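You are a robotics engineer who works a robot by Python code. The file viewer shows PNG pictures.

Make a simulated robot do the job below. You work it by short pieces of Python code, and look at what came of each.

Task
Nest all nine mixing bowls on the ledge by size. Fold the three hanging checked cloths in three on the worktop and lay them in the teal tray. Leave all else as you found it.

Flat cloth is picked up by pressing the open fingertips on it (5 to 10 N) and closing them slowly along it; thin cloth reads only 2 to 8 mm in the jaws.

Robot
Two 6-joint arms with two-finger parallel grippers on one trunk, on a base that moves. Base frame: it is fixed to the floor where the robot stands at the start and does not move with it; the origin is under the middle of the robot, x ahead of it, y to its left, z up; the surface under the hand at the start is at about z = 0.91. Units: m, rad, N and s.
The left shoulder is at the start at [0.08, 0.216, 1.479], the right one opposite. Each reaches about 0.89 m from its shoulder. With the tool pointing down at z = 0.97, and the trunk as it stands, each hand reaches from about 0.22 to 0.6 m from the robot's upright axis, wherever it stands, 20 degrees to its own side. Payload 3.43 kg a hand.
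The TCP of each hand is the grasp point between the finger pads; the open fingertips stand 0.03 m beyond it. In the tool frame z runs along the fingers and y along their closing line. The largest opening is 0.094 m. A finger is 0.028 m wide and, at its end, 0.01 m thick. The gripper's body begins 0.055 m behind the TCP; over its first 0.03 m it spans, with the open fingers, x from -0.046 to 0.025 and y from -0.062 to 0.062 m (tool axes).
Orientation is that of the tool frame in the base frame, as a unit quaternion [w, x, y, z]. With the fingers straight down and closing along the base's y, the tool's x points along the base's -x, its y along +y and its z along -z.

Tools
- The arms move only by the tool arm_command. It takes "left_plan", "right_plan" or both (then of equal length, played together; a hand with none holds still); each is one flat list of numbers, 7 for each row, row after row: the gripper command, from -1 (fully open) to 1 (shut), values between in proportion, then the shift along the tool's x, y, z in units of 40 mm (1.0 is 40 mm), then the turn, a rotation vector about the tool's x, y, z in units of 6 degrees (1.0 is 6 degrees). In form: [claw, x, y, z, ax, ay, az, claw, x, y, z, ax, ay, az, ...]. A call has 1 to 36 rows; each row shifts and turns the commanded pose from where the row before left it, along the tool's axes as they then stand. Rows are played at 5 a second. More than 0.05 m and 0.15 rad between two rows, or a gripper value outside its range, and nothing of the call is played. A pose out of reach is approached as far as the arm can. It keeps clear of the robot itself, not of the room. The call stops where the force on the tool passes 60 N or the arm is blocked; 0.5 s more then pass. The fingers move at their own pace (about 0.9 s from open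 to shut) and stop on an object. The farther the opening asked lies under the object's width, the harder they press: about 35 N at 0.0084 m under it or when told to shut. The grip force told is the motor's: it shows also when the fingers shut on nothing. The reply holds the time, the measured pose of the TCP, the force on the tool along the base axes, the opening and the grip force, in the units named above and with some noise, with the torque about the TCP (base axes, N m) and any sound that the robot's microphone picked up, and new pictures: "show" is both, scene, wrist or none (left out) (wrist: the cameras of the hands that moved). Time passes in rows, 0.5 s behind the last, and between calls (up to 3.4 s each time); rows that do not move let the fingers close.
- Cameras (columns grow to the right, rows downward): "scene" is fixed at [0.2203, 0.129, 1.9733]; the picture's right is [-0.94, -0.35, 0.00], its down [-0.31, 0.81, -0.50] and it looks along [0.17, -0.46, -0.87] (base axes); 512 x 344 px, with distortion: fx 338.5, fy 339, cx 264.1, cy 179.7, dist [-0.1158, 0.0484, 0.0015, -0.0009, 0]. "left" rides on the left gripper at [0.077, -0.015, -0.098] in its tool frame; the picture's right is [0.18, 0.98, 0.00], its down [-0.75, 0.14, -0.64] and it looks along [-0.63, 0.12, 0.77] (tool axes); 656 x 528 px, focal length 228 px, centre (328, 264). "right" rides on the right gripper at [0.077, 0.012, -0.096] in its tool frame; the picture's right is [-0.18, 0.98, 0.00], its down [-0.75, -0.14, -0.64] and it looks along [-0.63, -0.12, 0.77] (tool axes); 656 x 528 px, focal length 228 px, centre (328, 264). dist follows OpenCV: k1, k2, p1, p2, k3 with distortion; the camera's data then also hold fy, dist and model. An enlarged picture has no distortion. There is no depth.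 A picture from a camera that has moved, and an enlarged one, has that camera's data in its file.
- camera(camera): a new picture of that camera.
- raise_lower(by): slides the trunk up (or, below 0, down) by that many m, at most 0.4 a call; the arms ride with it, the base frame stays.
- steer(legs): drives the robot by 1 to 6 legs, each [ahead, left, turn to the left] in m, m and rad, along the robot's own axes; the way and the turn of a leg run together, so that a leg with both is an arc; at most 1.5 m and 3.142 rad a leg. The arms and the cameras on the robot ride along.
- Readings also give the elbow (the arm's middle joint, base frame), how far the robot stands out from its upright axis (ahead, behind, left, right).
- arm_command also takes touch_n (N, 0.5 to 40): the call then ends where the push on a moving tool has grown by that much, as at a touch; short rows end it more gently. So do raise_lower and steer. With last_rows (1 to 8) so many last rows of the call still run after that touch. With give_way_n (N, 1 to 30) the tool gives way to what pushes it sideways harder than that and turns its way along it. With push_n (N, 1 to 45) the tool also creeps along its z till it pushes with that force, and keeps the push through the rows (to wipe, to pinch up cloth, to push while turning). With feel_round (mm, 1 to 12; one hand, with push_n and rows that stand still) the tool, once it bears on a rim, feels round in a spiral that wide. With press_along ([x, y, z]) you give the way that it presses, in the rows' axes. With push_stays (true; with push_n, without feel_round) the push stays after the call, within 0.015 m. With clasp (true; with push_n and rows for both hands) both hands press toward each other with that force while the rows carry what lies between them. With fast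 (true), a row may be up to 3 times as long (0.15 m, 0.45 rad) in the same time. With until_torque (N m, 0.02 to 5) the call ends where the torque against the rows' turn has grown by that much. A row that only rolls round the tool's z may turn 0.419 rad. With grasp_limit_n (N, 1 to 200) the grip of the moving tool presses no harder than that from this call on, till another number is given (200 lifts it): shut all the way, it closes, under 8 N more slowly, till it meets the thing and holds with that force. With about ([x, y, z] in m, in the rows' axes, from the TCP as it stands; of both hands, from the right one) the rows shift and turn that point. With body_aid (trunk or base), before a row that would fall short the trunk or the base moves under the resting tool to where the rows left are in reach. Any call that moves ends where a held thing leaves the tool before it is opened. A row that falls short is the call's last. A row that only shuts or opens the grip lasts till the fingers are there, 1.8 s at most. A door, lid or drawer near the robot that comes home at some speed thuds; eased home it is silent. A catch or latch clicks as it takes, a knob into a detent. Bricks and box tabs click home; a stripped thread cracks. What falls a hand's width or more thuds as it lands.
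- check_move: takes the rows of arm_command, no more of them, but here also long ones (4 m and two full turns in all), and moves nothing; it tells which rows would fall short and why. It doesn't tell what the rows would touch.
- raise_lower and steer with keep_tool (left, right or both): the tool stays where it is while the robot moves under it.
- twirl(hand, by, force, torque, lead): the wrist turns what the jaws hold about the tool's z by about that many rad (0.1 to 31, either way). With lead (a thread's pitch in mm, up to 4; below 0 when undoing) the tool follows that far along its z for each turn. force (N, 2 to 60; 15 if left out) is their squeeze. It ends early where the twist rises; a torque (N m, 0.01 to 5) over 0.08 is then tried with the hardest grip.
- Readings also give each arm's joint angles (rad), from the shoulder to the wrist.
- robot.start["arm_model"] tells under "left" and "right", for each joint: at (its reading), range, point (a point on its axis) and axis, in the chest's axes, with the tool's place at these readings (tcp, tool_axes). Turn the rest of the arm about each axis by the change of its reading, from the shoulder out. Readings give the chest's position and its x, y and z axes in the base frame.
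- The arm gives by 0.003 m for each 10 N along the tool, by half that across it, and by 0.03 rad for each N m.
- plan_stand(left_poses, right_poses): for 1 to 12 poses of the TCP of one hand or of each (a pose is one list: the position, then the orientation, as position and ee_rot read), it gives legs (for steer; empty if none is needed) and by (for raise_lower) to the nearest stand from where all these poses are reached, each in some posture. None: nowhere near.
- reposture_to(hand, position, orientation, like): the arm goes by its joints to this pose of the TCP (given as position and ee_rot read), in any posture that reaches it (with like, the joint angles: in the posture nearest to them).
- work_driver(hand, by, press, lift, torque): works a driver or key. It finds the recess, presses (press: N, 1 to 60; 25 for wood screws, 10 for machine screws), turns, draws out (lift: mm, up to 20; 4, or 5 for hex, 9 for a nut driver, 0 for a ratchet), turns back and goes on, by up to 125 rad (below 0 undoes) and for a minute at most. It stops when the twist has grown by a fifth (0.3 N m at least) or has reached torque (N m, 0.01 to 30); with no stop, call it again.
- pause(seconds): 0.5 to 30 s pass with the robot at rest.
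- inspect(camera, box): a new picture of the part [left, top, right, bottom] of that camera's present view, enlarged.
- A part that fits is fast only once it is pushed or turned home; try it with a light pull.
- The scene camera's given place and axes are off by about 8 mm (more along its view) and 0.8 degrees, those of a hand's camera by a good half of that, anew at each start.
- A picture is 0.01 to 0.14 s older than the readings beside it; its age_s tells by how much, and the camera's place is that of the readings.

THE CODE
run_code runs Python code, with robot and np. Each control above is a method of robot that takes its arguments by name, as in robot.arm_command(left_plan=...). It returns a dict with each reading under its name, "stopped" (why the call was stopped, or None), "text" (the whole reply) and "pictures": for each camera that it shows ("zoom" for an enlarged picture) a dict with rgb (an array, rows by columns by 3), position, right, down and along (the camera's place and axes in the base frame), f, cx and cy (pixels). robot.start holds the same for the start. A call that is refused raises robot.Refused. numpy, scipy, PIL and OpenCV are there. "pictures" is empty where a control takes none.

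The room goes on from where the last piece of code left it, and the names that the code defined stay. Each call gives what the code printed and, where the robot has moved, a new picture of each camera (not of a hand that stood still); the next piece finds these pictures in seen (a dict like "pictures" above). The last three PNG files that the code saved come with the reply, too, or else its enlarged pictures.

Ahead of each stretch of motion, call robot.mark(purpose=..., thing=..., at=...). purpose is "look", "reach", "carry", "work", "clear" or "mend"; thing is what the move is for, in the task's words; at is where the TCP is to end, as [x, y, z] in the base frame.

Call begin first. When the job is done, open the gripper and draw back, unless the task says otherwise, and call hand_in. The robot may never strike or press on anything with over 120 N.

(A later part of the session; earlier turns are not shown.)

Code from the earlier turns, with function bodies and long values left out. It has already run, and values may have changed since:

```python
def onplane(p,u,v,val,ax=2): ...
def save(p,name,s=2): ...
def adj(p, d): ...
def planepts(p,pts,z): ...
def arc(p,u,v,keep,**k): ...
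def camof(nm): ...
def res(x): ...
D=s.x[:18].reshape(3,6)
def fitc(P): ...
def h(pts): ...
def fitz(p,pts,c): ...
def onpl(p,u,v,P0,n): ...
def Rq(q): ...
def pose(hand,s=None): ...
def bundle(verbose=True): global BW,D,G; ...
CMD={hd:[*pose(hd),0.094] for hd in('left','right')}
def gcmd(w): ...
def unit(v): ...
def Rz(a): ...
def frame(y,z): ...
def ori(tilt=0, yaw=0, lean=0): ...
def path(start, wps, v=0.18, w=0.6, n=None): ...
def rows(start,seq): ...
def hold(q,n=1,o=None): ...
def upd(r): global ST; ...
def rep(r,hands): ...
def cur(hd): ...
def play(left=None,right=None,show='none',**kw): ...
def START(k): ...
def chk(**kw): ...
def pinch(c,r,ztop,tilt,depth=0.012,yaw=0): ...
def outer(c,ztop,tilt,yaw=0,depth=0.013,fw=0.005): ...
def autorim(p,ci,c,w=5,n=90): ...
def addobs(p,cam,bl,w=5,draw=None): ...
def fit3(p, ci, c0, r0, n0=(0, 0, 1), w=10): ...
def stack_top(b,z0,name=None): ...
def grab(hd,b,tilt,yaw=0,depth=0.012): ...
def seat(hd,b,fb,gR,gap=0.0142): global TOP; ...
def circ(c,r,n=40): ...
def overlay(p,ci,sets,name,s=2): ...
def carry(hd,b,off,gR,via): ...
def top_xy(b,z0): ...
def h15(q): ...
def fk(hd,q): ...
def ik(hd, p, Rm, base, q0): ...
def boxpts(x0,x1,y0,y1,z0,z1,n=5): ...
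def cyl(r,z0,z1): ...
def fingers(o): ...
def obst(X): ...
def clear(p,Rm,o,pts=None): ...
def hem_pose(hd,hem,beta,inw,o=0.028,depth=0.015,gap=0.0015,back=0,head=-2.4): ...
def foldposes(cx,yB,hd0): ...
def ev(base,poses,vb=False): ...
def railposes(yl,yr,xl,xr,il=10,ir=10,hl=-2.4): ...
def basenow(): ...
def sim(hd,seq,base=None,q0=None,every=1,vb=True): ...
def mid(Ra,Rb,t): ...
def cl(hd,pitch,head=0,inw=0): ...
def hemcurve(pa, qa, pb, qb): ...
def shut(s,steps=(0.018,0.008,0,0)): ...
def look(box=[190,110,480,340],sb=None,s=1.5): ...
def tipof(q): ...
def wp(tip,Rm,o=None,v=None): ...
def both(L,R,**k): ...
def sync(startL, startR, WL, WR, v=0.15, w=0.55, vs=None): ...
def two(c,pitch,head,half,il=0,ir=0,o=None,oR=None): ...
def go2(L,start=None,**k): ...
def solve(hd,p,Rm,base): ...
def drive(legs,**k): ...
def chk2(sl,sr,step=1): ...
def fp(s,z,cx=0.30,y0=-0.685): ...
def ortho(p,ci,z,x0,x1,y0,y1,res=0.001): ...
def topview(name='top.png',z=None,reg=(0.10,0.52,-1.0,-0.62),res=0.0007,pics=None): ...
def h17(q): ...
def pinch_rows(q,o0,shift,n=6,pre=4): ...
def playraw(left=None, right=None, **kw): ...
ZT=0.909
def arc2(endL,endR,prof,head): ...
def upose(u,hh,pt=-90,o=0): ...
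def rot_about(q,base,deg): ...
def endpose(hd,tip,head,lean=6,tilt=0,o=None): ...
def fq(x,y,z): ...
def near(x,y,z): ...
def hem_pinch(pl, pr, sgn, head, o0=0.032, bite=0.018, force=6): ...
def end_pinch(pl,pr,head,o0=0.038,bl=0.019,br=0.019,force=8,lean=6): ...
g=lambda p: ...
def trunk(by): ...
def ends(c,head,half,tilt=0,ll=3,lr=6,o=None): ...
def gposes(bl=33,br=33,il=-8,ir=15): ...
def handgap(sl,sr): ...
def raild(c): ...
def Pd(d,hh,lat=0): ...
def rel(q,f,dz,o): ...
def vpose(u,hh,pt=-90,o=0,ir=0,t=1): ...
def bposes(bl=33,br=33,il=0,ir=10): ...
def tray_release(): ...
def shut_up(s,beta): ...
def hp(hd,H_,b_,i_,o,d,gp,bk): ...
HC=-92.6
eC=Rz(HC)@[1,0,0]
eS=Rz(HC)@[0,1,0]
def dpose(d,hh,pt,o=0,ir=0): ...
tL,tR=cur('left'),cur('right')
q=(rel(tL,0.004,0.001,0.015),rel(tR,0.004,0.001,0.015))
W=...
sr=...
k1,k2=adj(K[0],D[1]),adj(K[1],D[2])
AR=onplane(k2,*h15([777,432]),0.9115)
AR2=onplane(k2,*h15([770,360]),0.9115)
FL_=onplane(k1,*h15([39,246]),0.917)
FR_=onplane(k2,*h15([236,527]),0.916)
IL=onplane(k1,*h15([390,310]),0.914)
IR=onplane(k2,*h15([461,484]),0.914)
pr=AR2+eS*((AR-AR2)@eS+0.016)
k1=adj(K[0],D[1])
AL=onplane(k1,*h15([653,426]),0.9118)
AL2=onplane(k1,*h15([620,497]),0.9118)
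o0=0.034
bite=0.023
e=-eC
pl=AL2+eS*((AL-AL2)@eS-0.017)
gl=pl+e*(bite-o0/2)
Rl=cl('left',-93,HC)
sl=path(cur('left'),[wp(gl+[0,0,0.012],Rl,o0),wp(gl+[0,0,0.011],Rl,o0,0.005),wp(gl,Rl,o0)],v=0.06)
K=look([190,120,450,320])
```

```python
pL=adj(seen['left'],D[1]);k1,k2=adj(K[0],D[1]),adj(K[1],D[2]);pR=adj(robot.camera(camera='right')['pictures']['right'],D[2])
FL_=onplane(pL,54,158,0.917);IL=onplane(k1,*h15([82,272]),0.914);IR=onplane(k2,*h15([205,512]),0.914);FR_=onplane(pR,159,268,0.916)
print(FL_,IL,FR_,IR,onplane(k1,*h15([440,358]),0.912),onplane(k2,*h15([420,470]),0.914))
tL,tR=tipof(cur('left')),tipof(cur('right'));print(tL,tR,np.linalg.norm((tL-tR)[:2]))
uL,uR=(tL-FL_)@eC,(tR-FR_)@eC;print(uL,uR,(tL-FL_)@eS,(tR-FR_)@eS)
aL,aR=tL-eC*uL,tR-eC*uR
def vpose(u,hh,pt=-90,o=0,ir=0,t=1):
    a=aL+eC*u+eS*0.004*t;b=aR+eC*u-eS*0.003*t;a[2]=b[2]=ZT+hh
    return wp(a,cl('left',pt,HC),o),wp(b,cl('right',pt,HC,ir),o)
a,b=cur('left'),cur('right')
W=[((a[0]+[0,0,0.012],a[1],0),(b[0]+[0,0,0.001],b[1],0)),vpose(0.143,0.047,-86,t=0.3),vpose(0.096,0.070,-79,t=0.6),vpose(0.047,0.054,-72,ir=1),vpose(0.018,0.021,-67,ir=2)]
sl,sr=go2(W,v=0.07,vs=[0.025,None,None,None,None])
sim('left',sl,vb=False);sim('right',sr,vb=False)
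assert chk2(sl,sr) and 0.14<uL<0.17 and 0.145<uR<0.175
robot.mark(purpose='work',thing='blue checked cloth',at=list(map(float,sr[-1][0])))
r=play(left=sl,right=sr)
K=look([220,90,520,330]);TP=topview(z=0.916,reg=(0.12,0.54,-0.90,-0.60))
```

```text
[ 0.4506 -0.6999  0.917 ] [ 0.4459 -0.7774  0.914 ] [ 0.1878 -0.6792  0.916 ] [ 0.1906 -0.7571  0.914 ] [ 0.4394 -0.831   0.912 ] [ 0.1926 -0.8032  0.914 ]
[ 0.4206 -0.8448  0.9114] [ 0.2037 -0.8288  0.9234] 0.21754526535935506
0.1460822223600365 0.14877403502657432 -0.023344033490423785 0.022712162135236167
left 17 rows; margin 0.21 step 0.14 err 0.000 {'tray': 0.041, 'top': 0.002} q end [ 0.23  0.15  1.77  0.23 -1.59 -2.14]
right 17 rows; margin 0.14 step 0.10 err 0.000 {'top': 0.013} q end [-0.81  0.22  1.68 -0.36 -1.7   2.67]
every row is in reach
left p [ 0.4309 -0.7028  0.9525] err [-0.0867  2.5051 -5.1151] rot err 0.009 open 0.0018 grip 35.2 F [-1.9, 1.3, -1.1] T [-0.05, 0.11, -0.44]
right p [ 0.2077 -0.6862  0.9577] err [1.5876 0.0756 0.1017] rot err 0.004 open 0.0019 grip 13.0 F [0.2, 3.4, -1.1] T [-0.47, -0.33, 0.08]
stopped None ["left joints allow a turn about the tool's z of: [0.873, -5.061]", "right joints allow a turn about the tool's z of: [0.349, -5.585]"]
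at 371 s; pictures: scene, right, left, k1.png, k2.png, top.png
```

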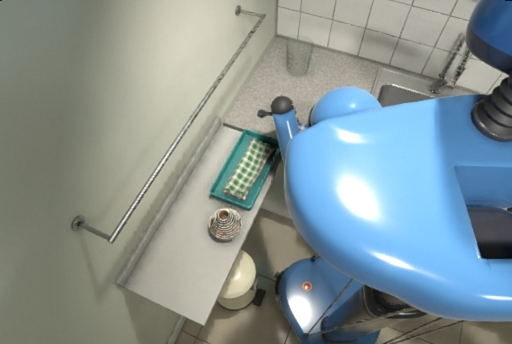

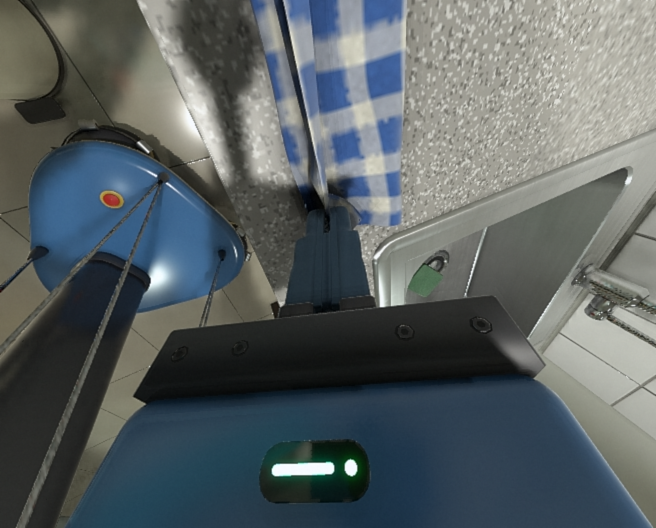

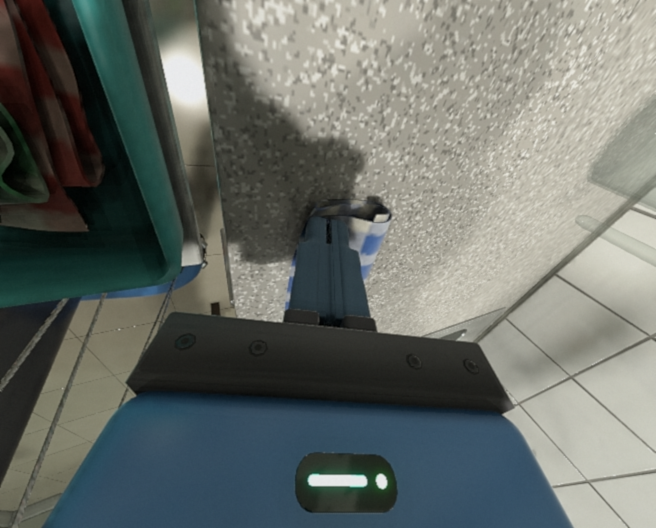

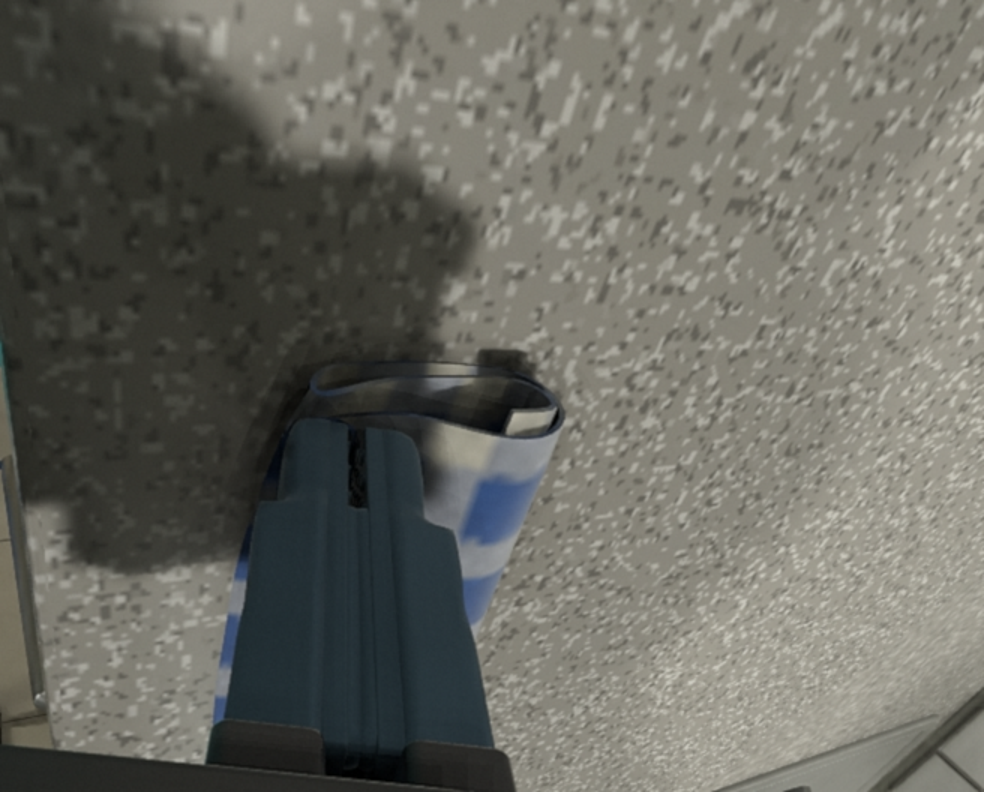

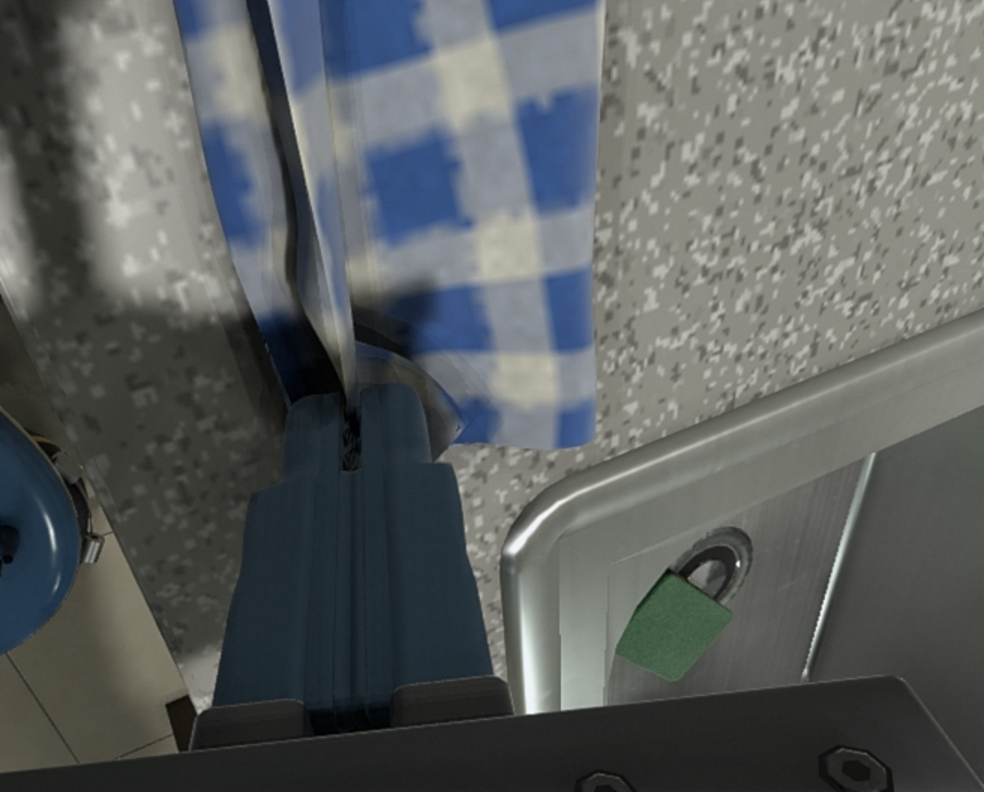

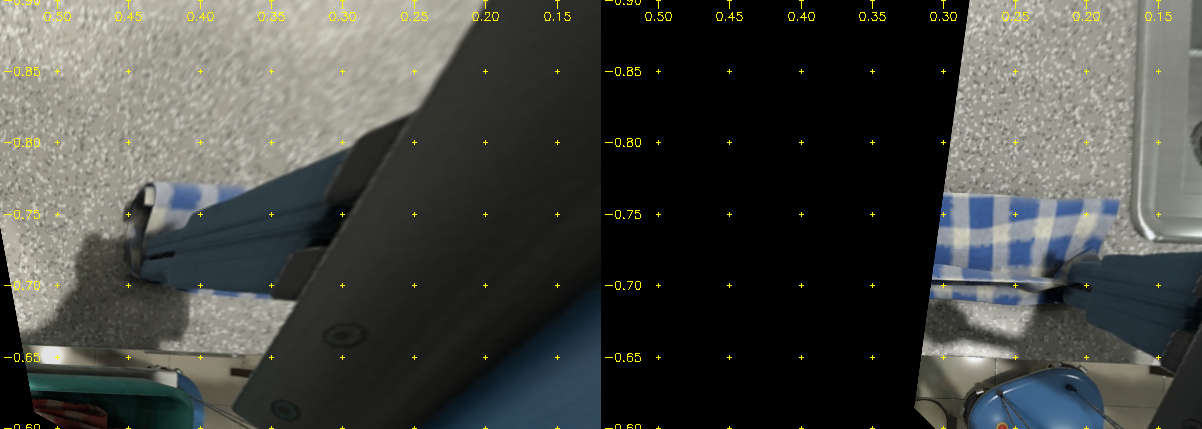

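```python
def vp2(uL_,uR_,hL,hR,pt,o=0,ir=0):
    return vpose(uL_,hL,pt,o,ir)[0],vpose(uR_,hR,pt,o,ir)[1]
sl,sr=go2([vp2(0.055,0.048,0.047,0.048,-73,ir=1),vp2(0.108,0.098,0.052,0.06,-82)],v=0.07)
assert chk2(sl,sr)
robot.mark(purpose='mend',thing='blue checked cloth',at=list(map(float,sr[-1][0])))
r=play(left=sl,right=sr)
K=look([120,90,420,330]);TP=topview(z=0.914,reg=(0.12,0.54,-0.90,-0.60))
```

```text
every row is in reach
left p [ 0.4264 -0.8032  0.9903] err [-0.1617 -0.4485 -0.408 ] rot err 0.007 open 0.0018 grip 35.6 F [-4.2, 0.9, -1.3] T [-0.03, 0.33, -0.29]
right p [ 0.2035 -0.7746  0.9985] err [ 0.3127 -0.8274 -0.208 ] rot err 0.007 open 0.0019 grip 13.2 F [2.5, 1.6, -0.2] T [-0.31, -0.38, 0.18]
stopped None ["left joints allow a turn about the tool's z of: [0.873, -4.887]", "right joints allow a turn about the tool's z of: [0.524, -5.411]"]
at 374 s; pictures: scene, right, left, k1.png, k2.png, top.png
```

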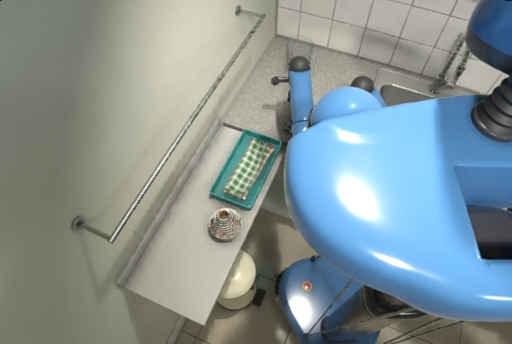

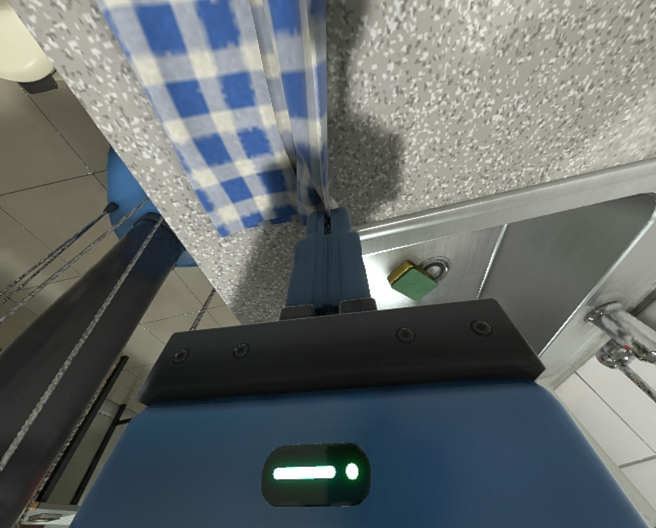

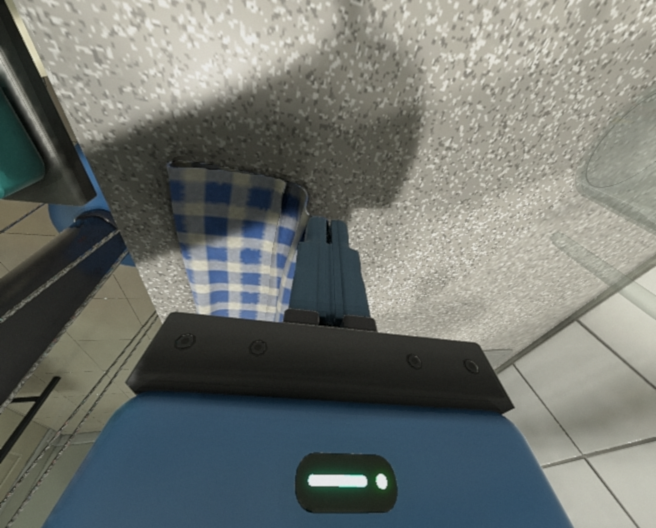

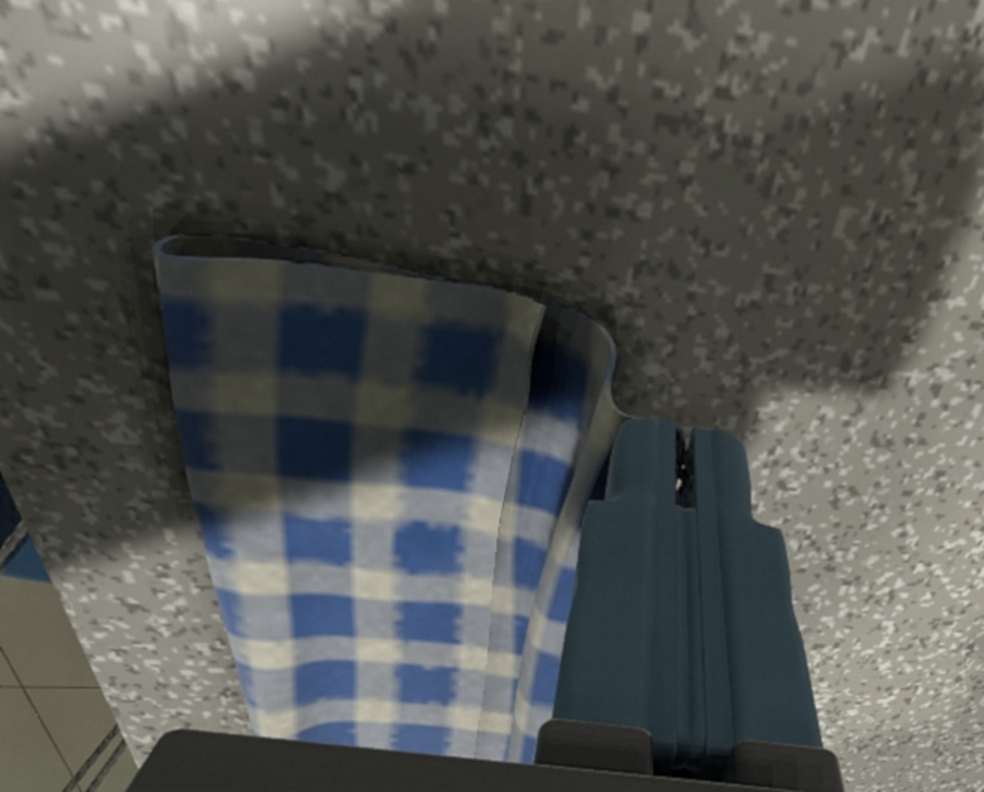

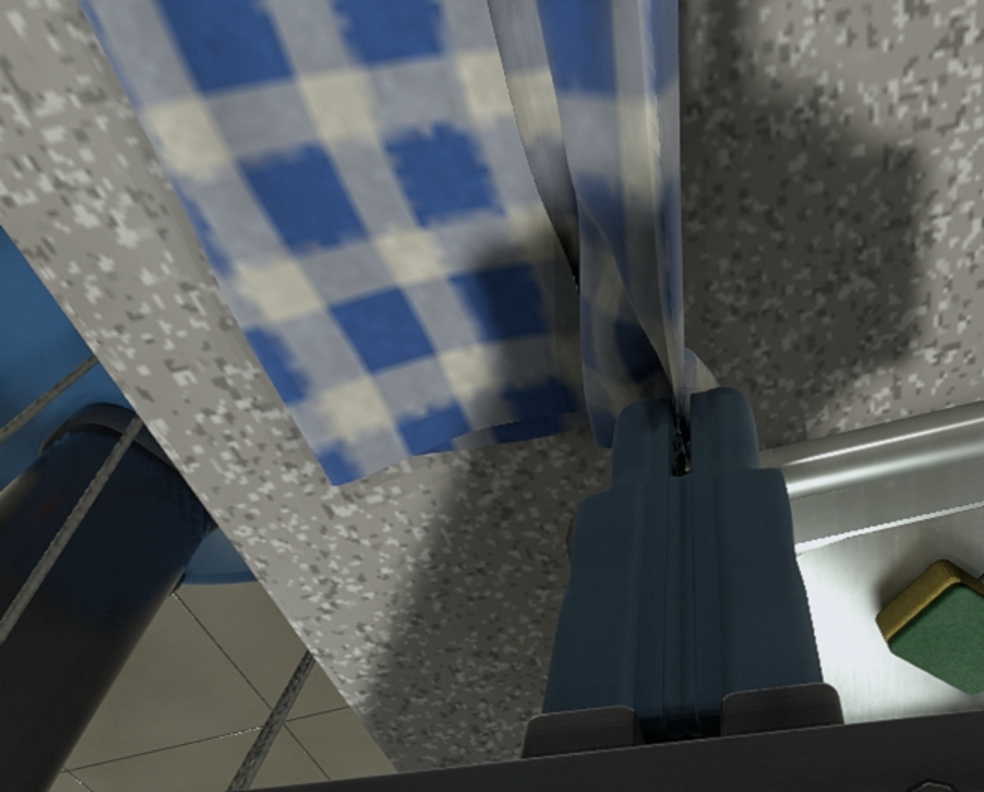

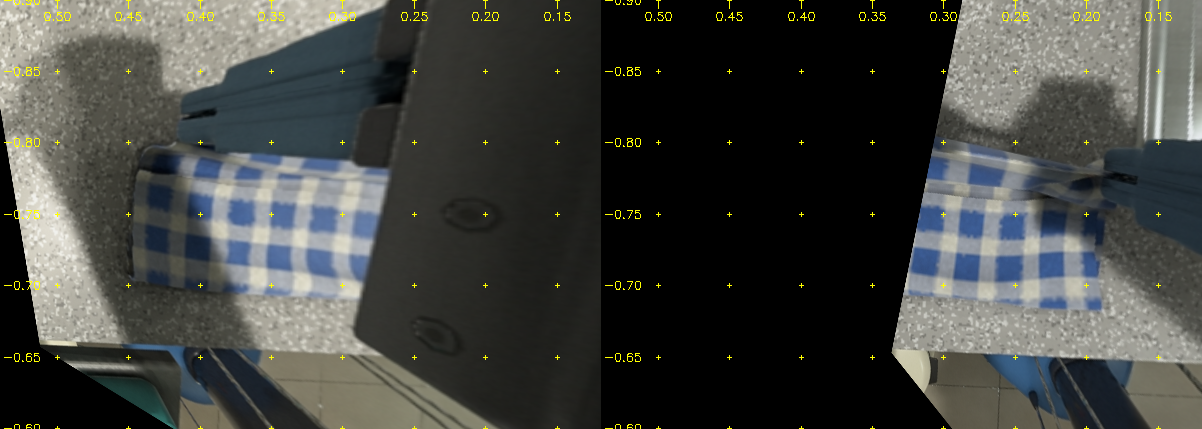

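```python
k1,k2=adj(K[0],D[1]),adj(K[1],D[2])
FL_=onplane(k1,*h15([155,248]),0.916);FR_=onplane(k2,*h15([333,486]),0.916);print(FL_,FR_,onplane(k1,*h15([546,305]),0.914))
tL,tR=tipof(cur('left')),tipof(cur('right'));uL,uR=(tL-FL_)@eC,(tR-FR_)@eC;print(uL,uR)
aL,aR=tL-eC*uL-eS*0.004,tR-eC*uR+eS*0.003
sl,sr=go2([vp2(0.075,0.068,0.052,0.058,-77),vp2(0.048,0.041,0.040,0.043,-71,ir=1),vp2(0.031,0.022,0.021,0.021,-66,ir=2)],v=0.06)
assert chk2(sl,sr)
robot.mark(purpose='work',thing='blue checked cloth',at=list(map(float,sr[-1][0])))
r=play(left=sl,right=sr)
K=look([220,90,520,330]);TP=topview(z=0.916,reg=(0.12,0.54,-0.90,-0.60))
```

```text
[ 0.4482 -0.7054  0.916 ] [ 0.1906 -0.6842  0.916 ] [ 0.4428 -0.782   0.914 ]
0.10285890342022729 0.09380996399076647
every row is in reach
left p [ 0.4303 -0.7225  0.958 ] err [0.2265 0.9148 0.5936] rot err 0.011 open 0.0018 grip 34.4 F [-4.0, 0.5, -0.4] T [0.07, 0.17, -0.33]
right p [ 0.206  -0.6947  0.9573] err [-0.2267  0.0068 -0.0897] rot err 0.005 open 0.0019 grip 13.0 F [3.2, 1.8, -0.5] T [-0.24, -0.31, 0.08]
stopped None ["left joints allow a turn about the tool's z of: [0.873, -5.061]", "right joints allow a turn about the tool's z of: [0.349, -5.585]"]
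at 376 s; pictures: scene, right, left, k1.png, k2.png, top.png
```

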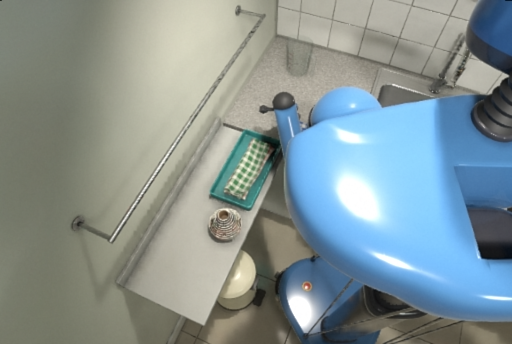

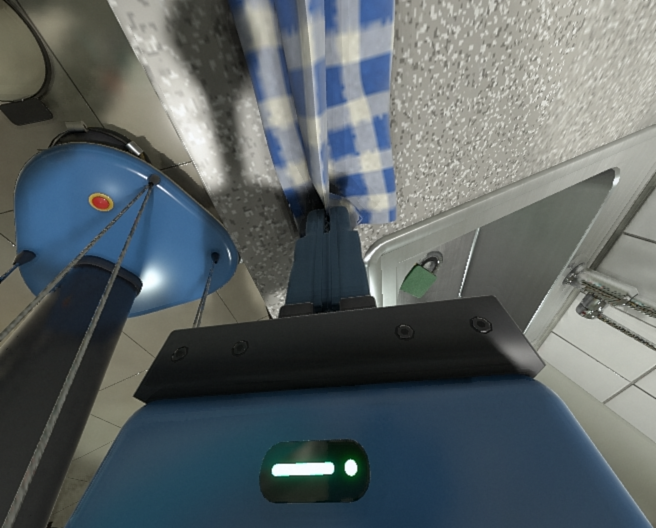

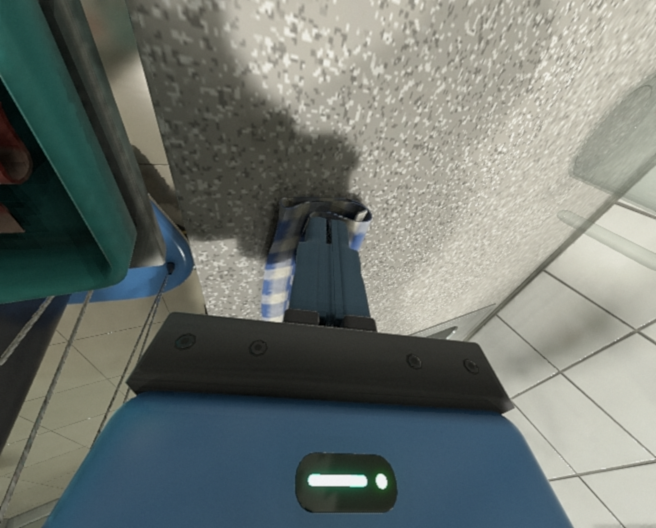

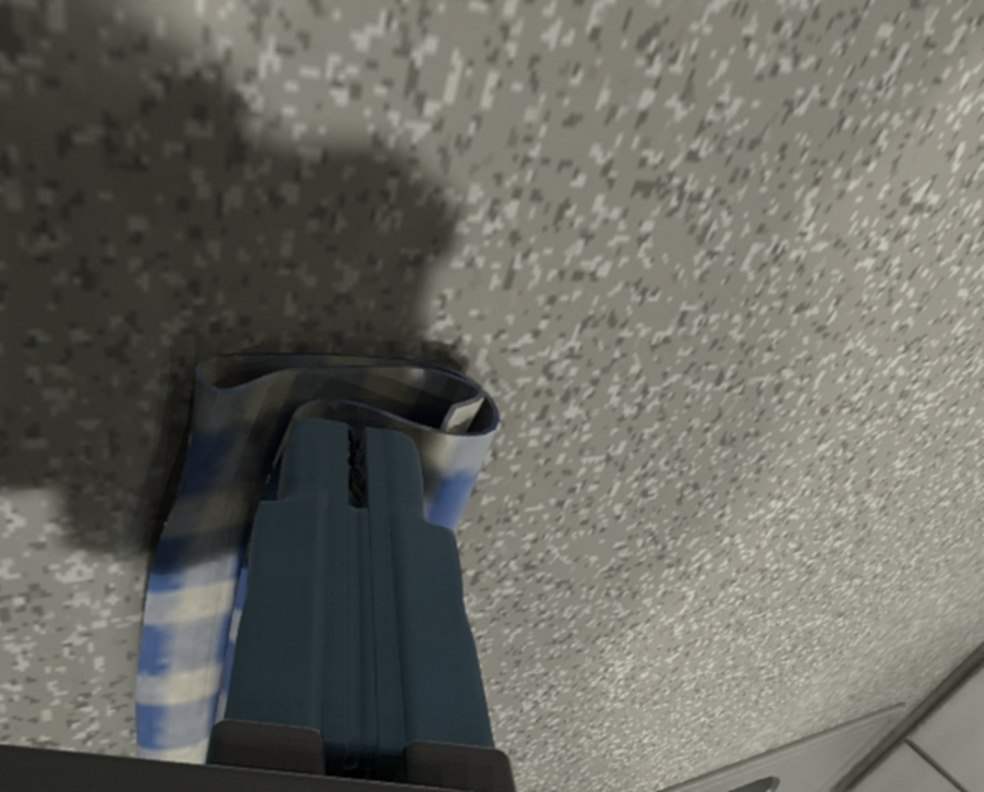

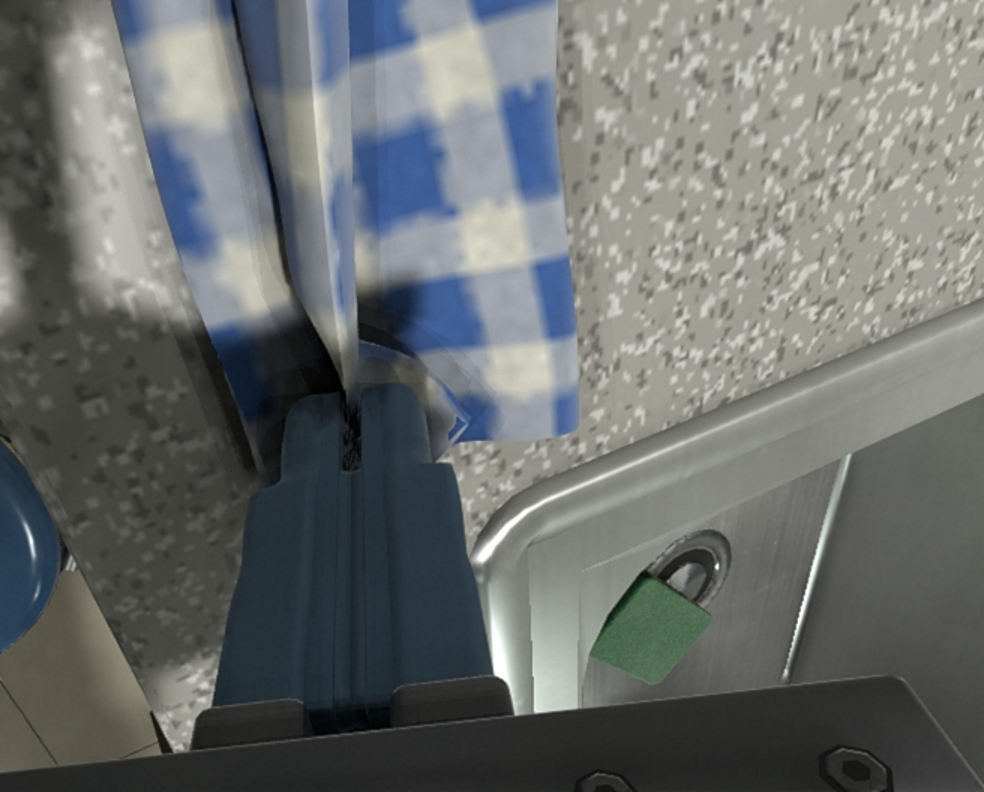

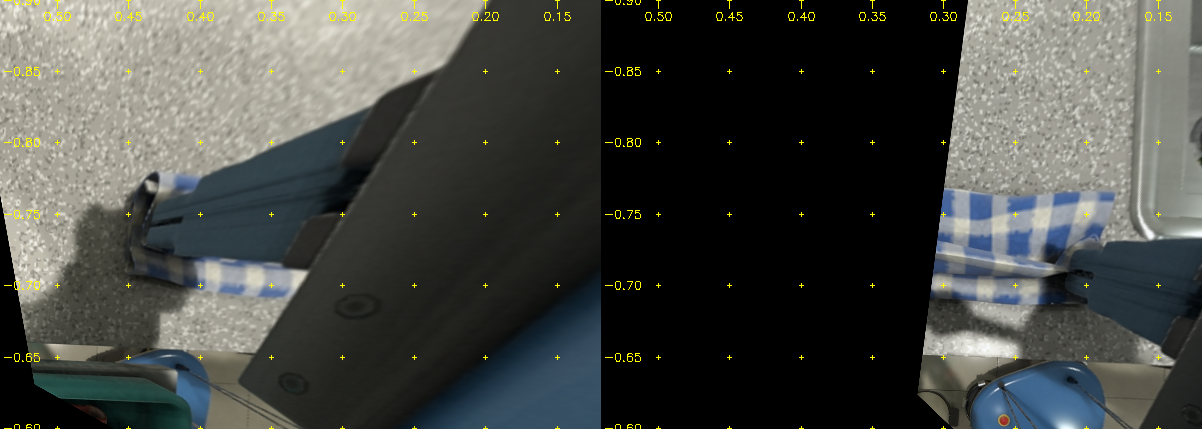

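```python
sl,sr=go2([vp2(0.065,0.055,0.042,0.048,-73,ir=1),vp2(0.105,0.098,0.045,0.055,-82),vp2(0.136,0.135,0.024,0.034,-86)],v=0.08)
a,b=go2([vp2(0.112,0.105,0.038,0.049,-80),vp2(0.082,0.066,0.038,0.049,-73,ir=1),vp2(0.062,0.044,0.030,0.034,-67,ir=2),vp2(0.049,0.030,0.019,0.020,-63,ir=2)],start=(sl[-1],sr[-1]),v=0.06)
sl,sr=sl+a,sr+b
assert chk2(sl,sr)
robot.mark(purpose='mend',thing='blue checked cloth',at=list(map(float,sr[-1][0])))
r=play(left=sl,right=sr)
K=look([220,90,520,330]);TP=topview(z=0.916,reg=(0.12,0.54,-0.90,-0.60))
```

```text
every row is in reach
left p [ 0.4294 -0.7407  0.9553] err [ 0.0787 -0.7198  0.5698] rot err 0.008 open 0.0018 grip 35.0 F [-5.6, 2.2, -2.5] T [-0.32, -0.1, -0.3]
right p [ 0.2057 -0.7001  0.9563] err [-0.228   1.1832  0.5861] rot err 0.008 open 0.0019 grip 12.6 F [3.0, 0.5, -1.4] T [-0.14, -0.48, 0.15]
stopped None ["left joints allow a turn about the tool's z of: [0.873, -5.061]", "right joints allow a turn about the tool's z of: [0.349, -5.585]"]
at 381 s; pictures: scene, right, left, k1.png, k2.png, top.png
```

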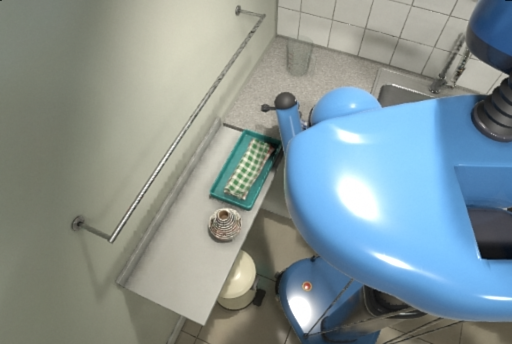

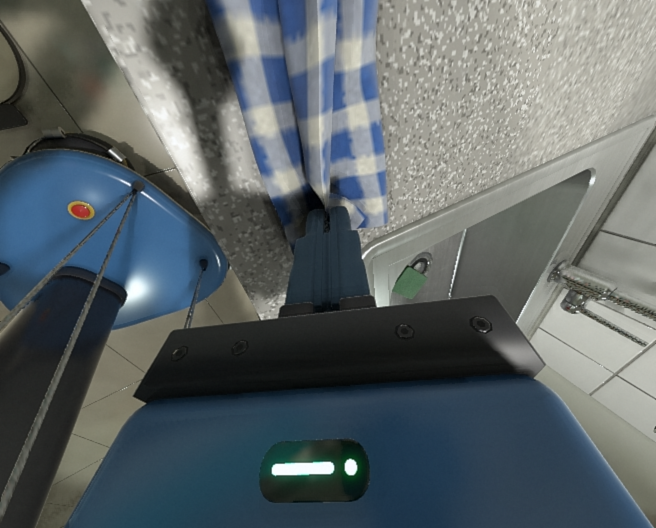

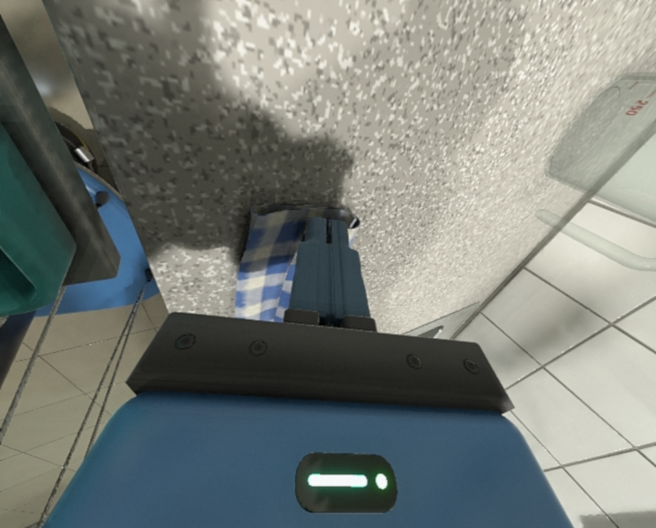

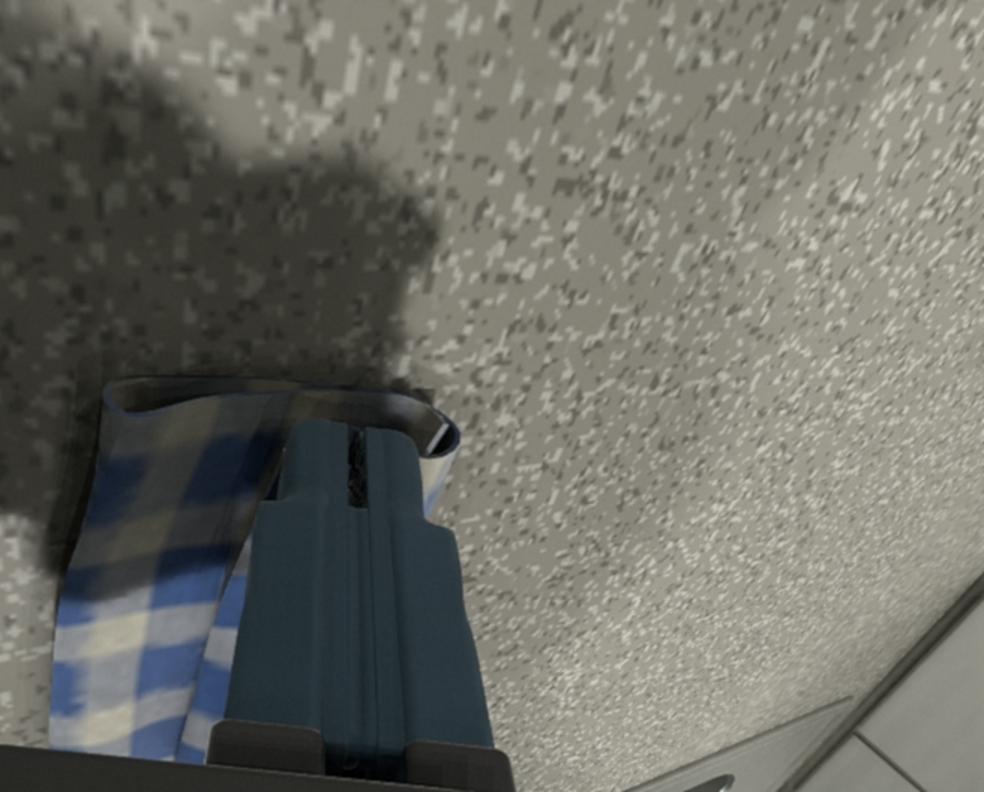

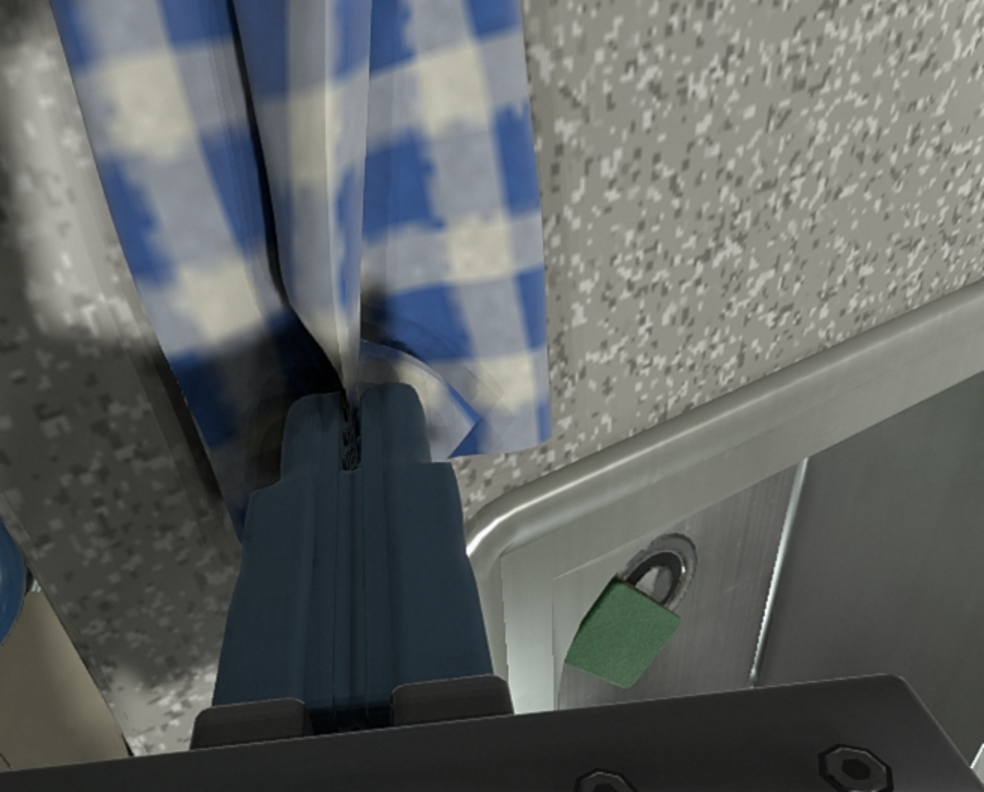

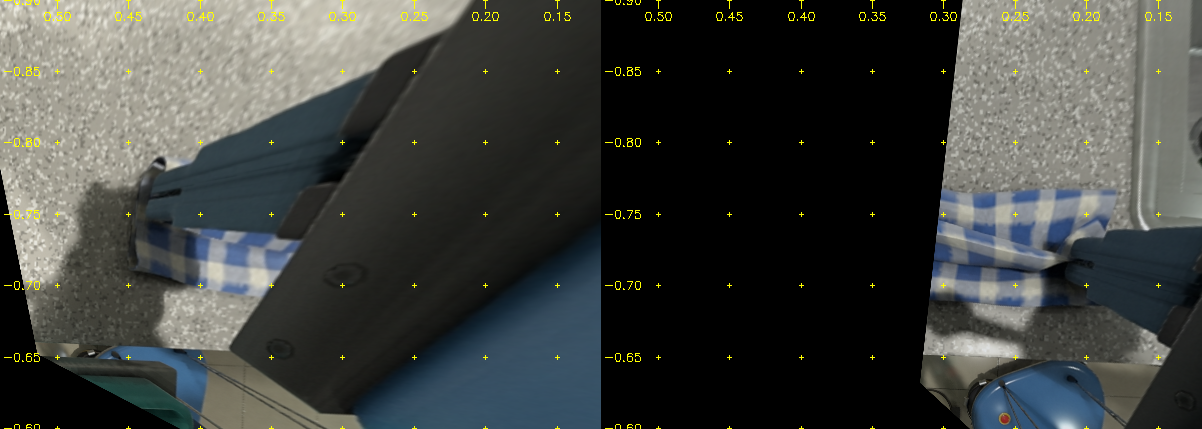

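```python
q=vp2(0.047,0.029,0.020,0.021,-63,0.014,2)
a,b=go2([vp2(0.034,0.019,0.019,0.020,-63,0.018,2),vp2(0.018,0.006,0.020,0.021,-63,0.02,2),vp2(0.008,0.0,0.027,0.028,-65,0.024,2),vp2(0.008,0.0,0.048,0.048,-70,0.028,2)],start=q,v=0.05)
robot.mark(purpose='clear',thing='blue checked cloth',at=list(map(float,b[-1][0])))
r=play(left=hold(q[0],3)+a,right=hold(q[1],3)+b)
sl,sr=go2([(endpose('left',fq(0.437,-0.748,0.045),-95,o=0.036),endpose('right',fq(0.196,-0.722,0.045),-95,o=0.036))],v=0.1,w=0.7)
sim('left',sl,vb=False);sim('right',sr,vb=False)
assert chk2(sl,sr)
robot.mark(purpose='reach',thing='folded blue cloth',at=list(map(float,sr[-1][0]-[0,0,0.04])))
r=play(left=sl,right=sr)
K=look([150,90,510,330]);TP=topview(z=0.916,reg=(0.12,0.54,-0.85,-0.60))
```

```text
left p [ 0.4319 -0.7025  0.9843] err [ 0.8712 -0.122  -0.8908] rot err 0.007 open 0.0307 grip 0.0 F [0.1, 2.8, -1.3] T [-0.4, -0.04, -0.36]
right p [ 0.206  -0.6754  0.9843] err [-1.1366 -0.7323 -0.8736] rot err 0.012 open 0.031 grip 0.0 F [-2.5, 2.9, 0.5] T [-0.29, -0.44, 0.14]
stopped None ["left joints allow a turn about the tool's z of: [0.873, -5.061]", "right joints allow a turn about the tool's z of: [0.349, -5.585]"]
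left 13 rows; margin 0.07 step 0.14 err 0.000 {'tray': 0.036, 'top': 0.038} q end [ 0.14  0.51  1.37  0.09 -1.94 -0.54]
right 13 rows; margin 0.11 step 0.14 err 0.000 {'top': 0.038} q end [-0.55  0.33  1.65  0.06 -1.89  1.  ]
every row is in reach
left p [ 0.441  -0.7481  0.9835] err [ 0.8761  0.1733 -0.3357] rot err 0.003 open 0.0358 grip 0.1 F [3.3, 1.0, -1.6] T [-0.1, 0.47, -0.11]
right p [ 0.1932 -0.722   0.9844] err [ 0.3239 -0.2733  0.5643] rot err 0.003 open 0.036 grip 0.0 F [-0.7, -1.0, 0.8] T [0.16, -0.04, 0.1]
stopped None ["left joints allow a turn about the tool's z of: [2.443, -3.491]", "right joints allow a turn about the tool's z of: [1.92, -4.014]"]
at 388 s; pictures: scene, right, left, k1.png, k2.png, top.png
```

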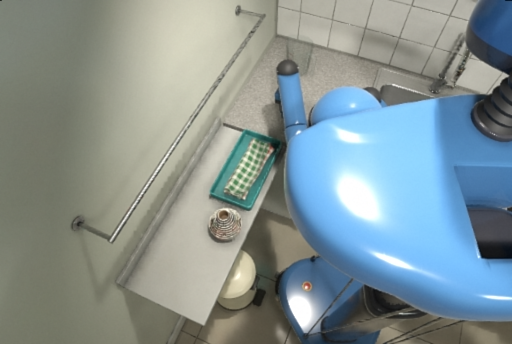

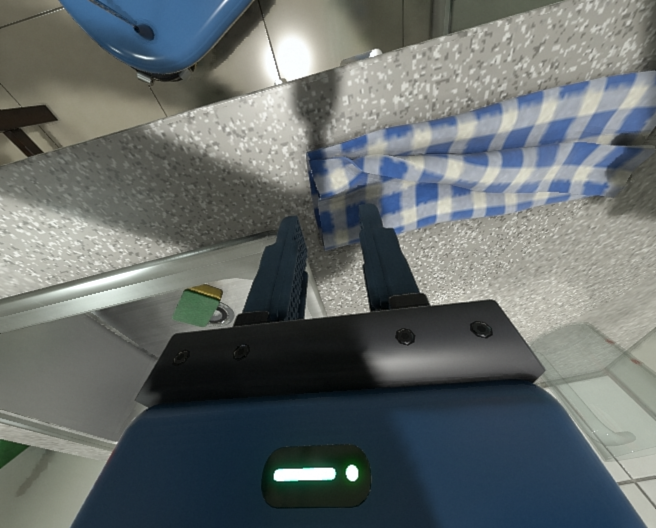

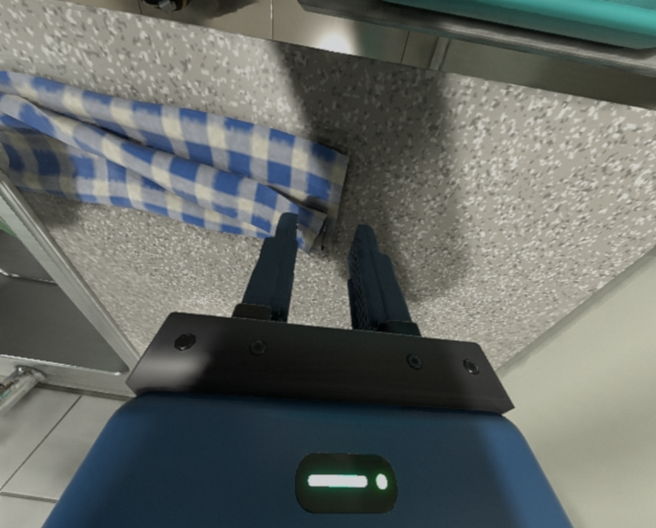

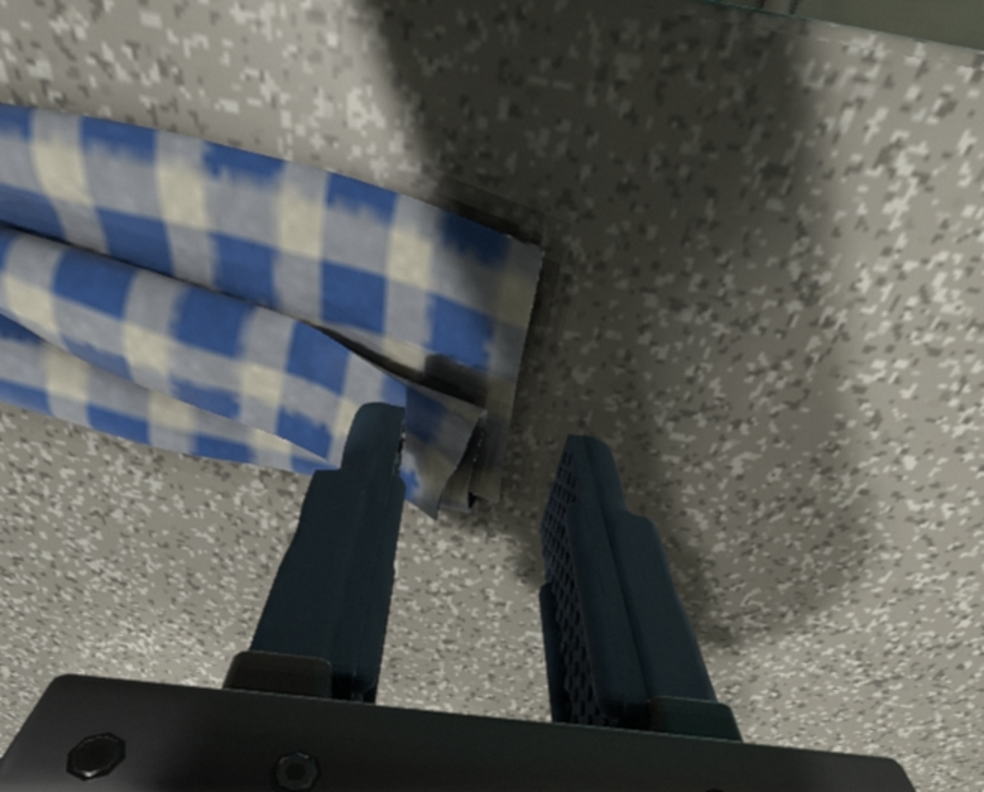

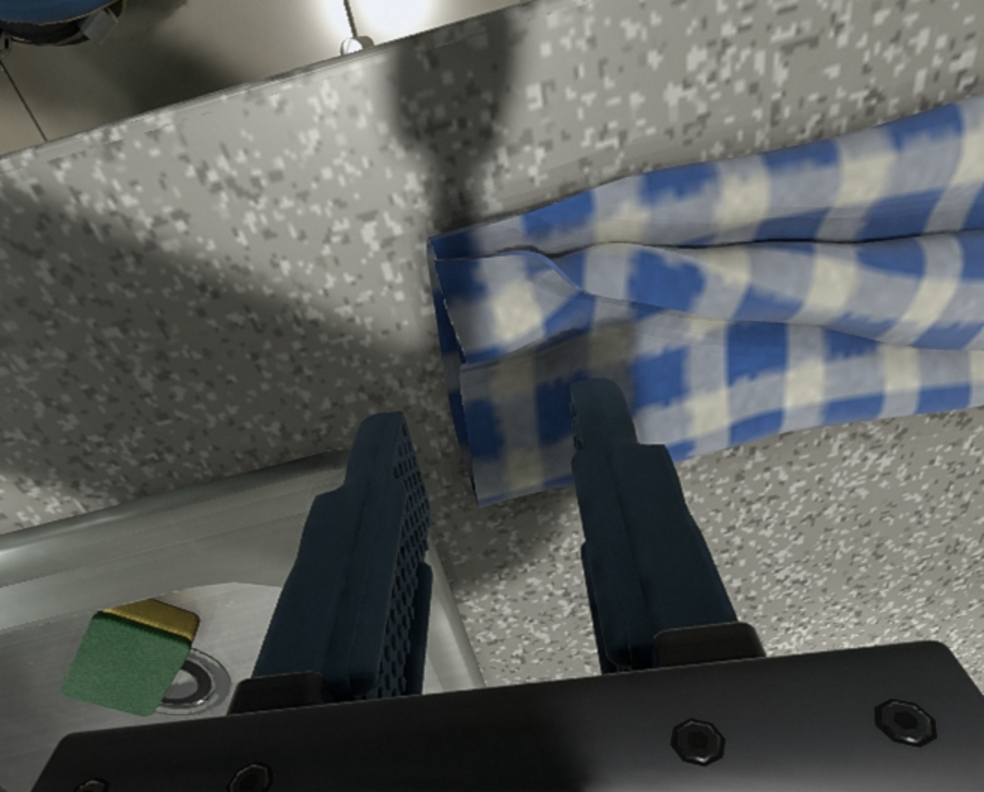

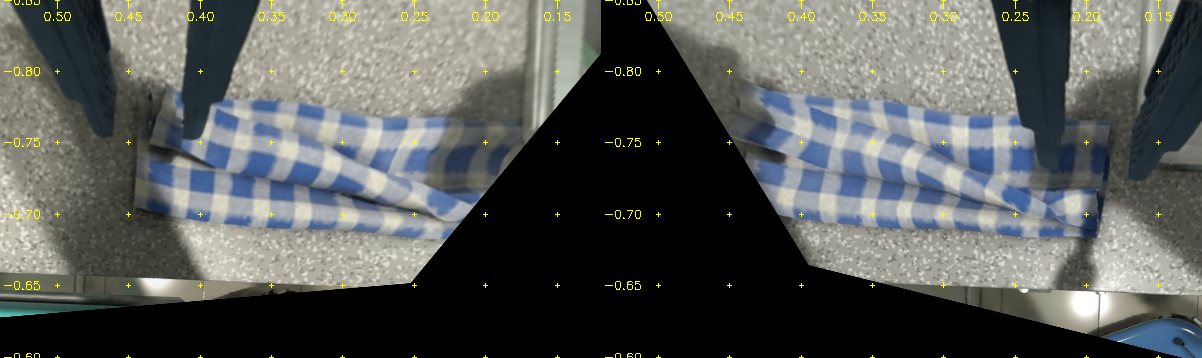

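```python
KT=K
Z1=robot.inspect(camera='left',box=[240,160,360,275])['pictures']['zoom'];save(g(Z1),'k1.png',1.5)
Z2=robot.inspect(camera='right',box=[295,130,455,255])['pictures']['zoom'];save(g(Z2),'k2.png',1.5)
Z3=robot.inspect(camera='right',box=[470,80,656,230])['pictures']['zoom'];save(g(Z3),'k3.png',1.5)
```

```text
at 388 s; pictures: k1.png, k2.png, k3.png
```

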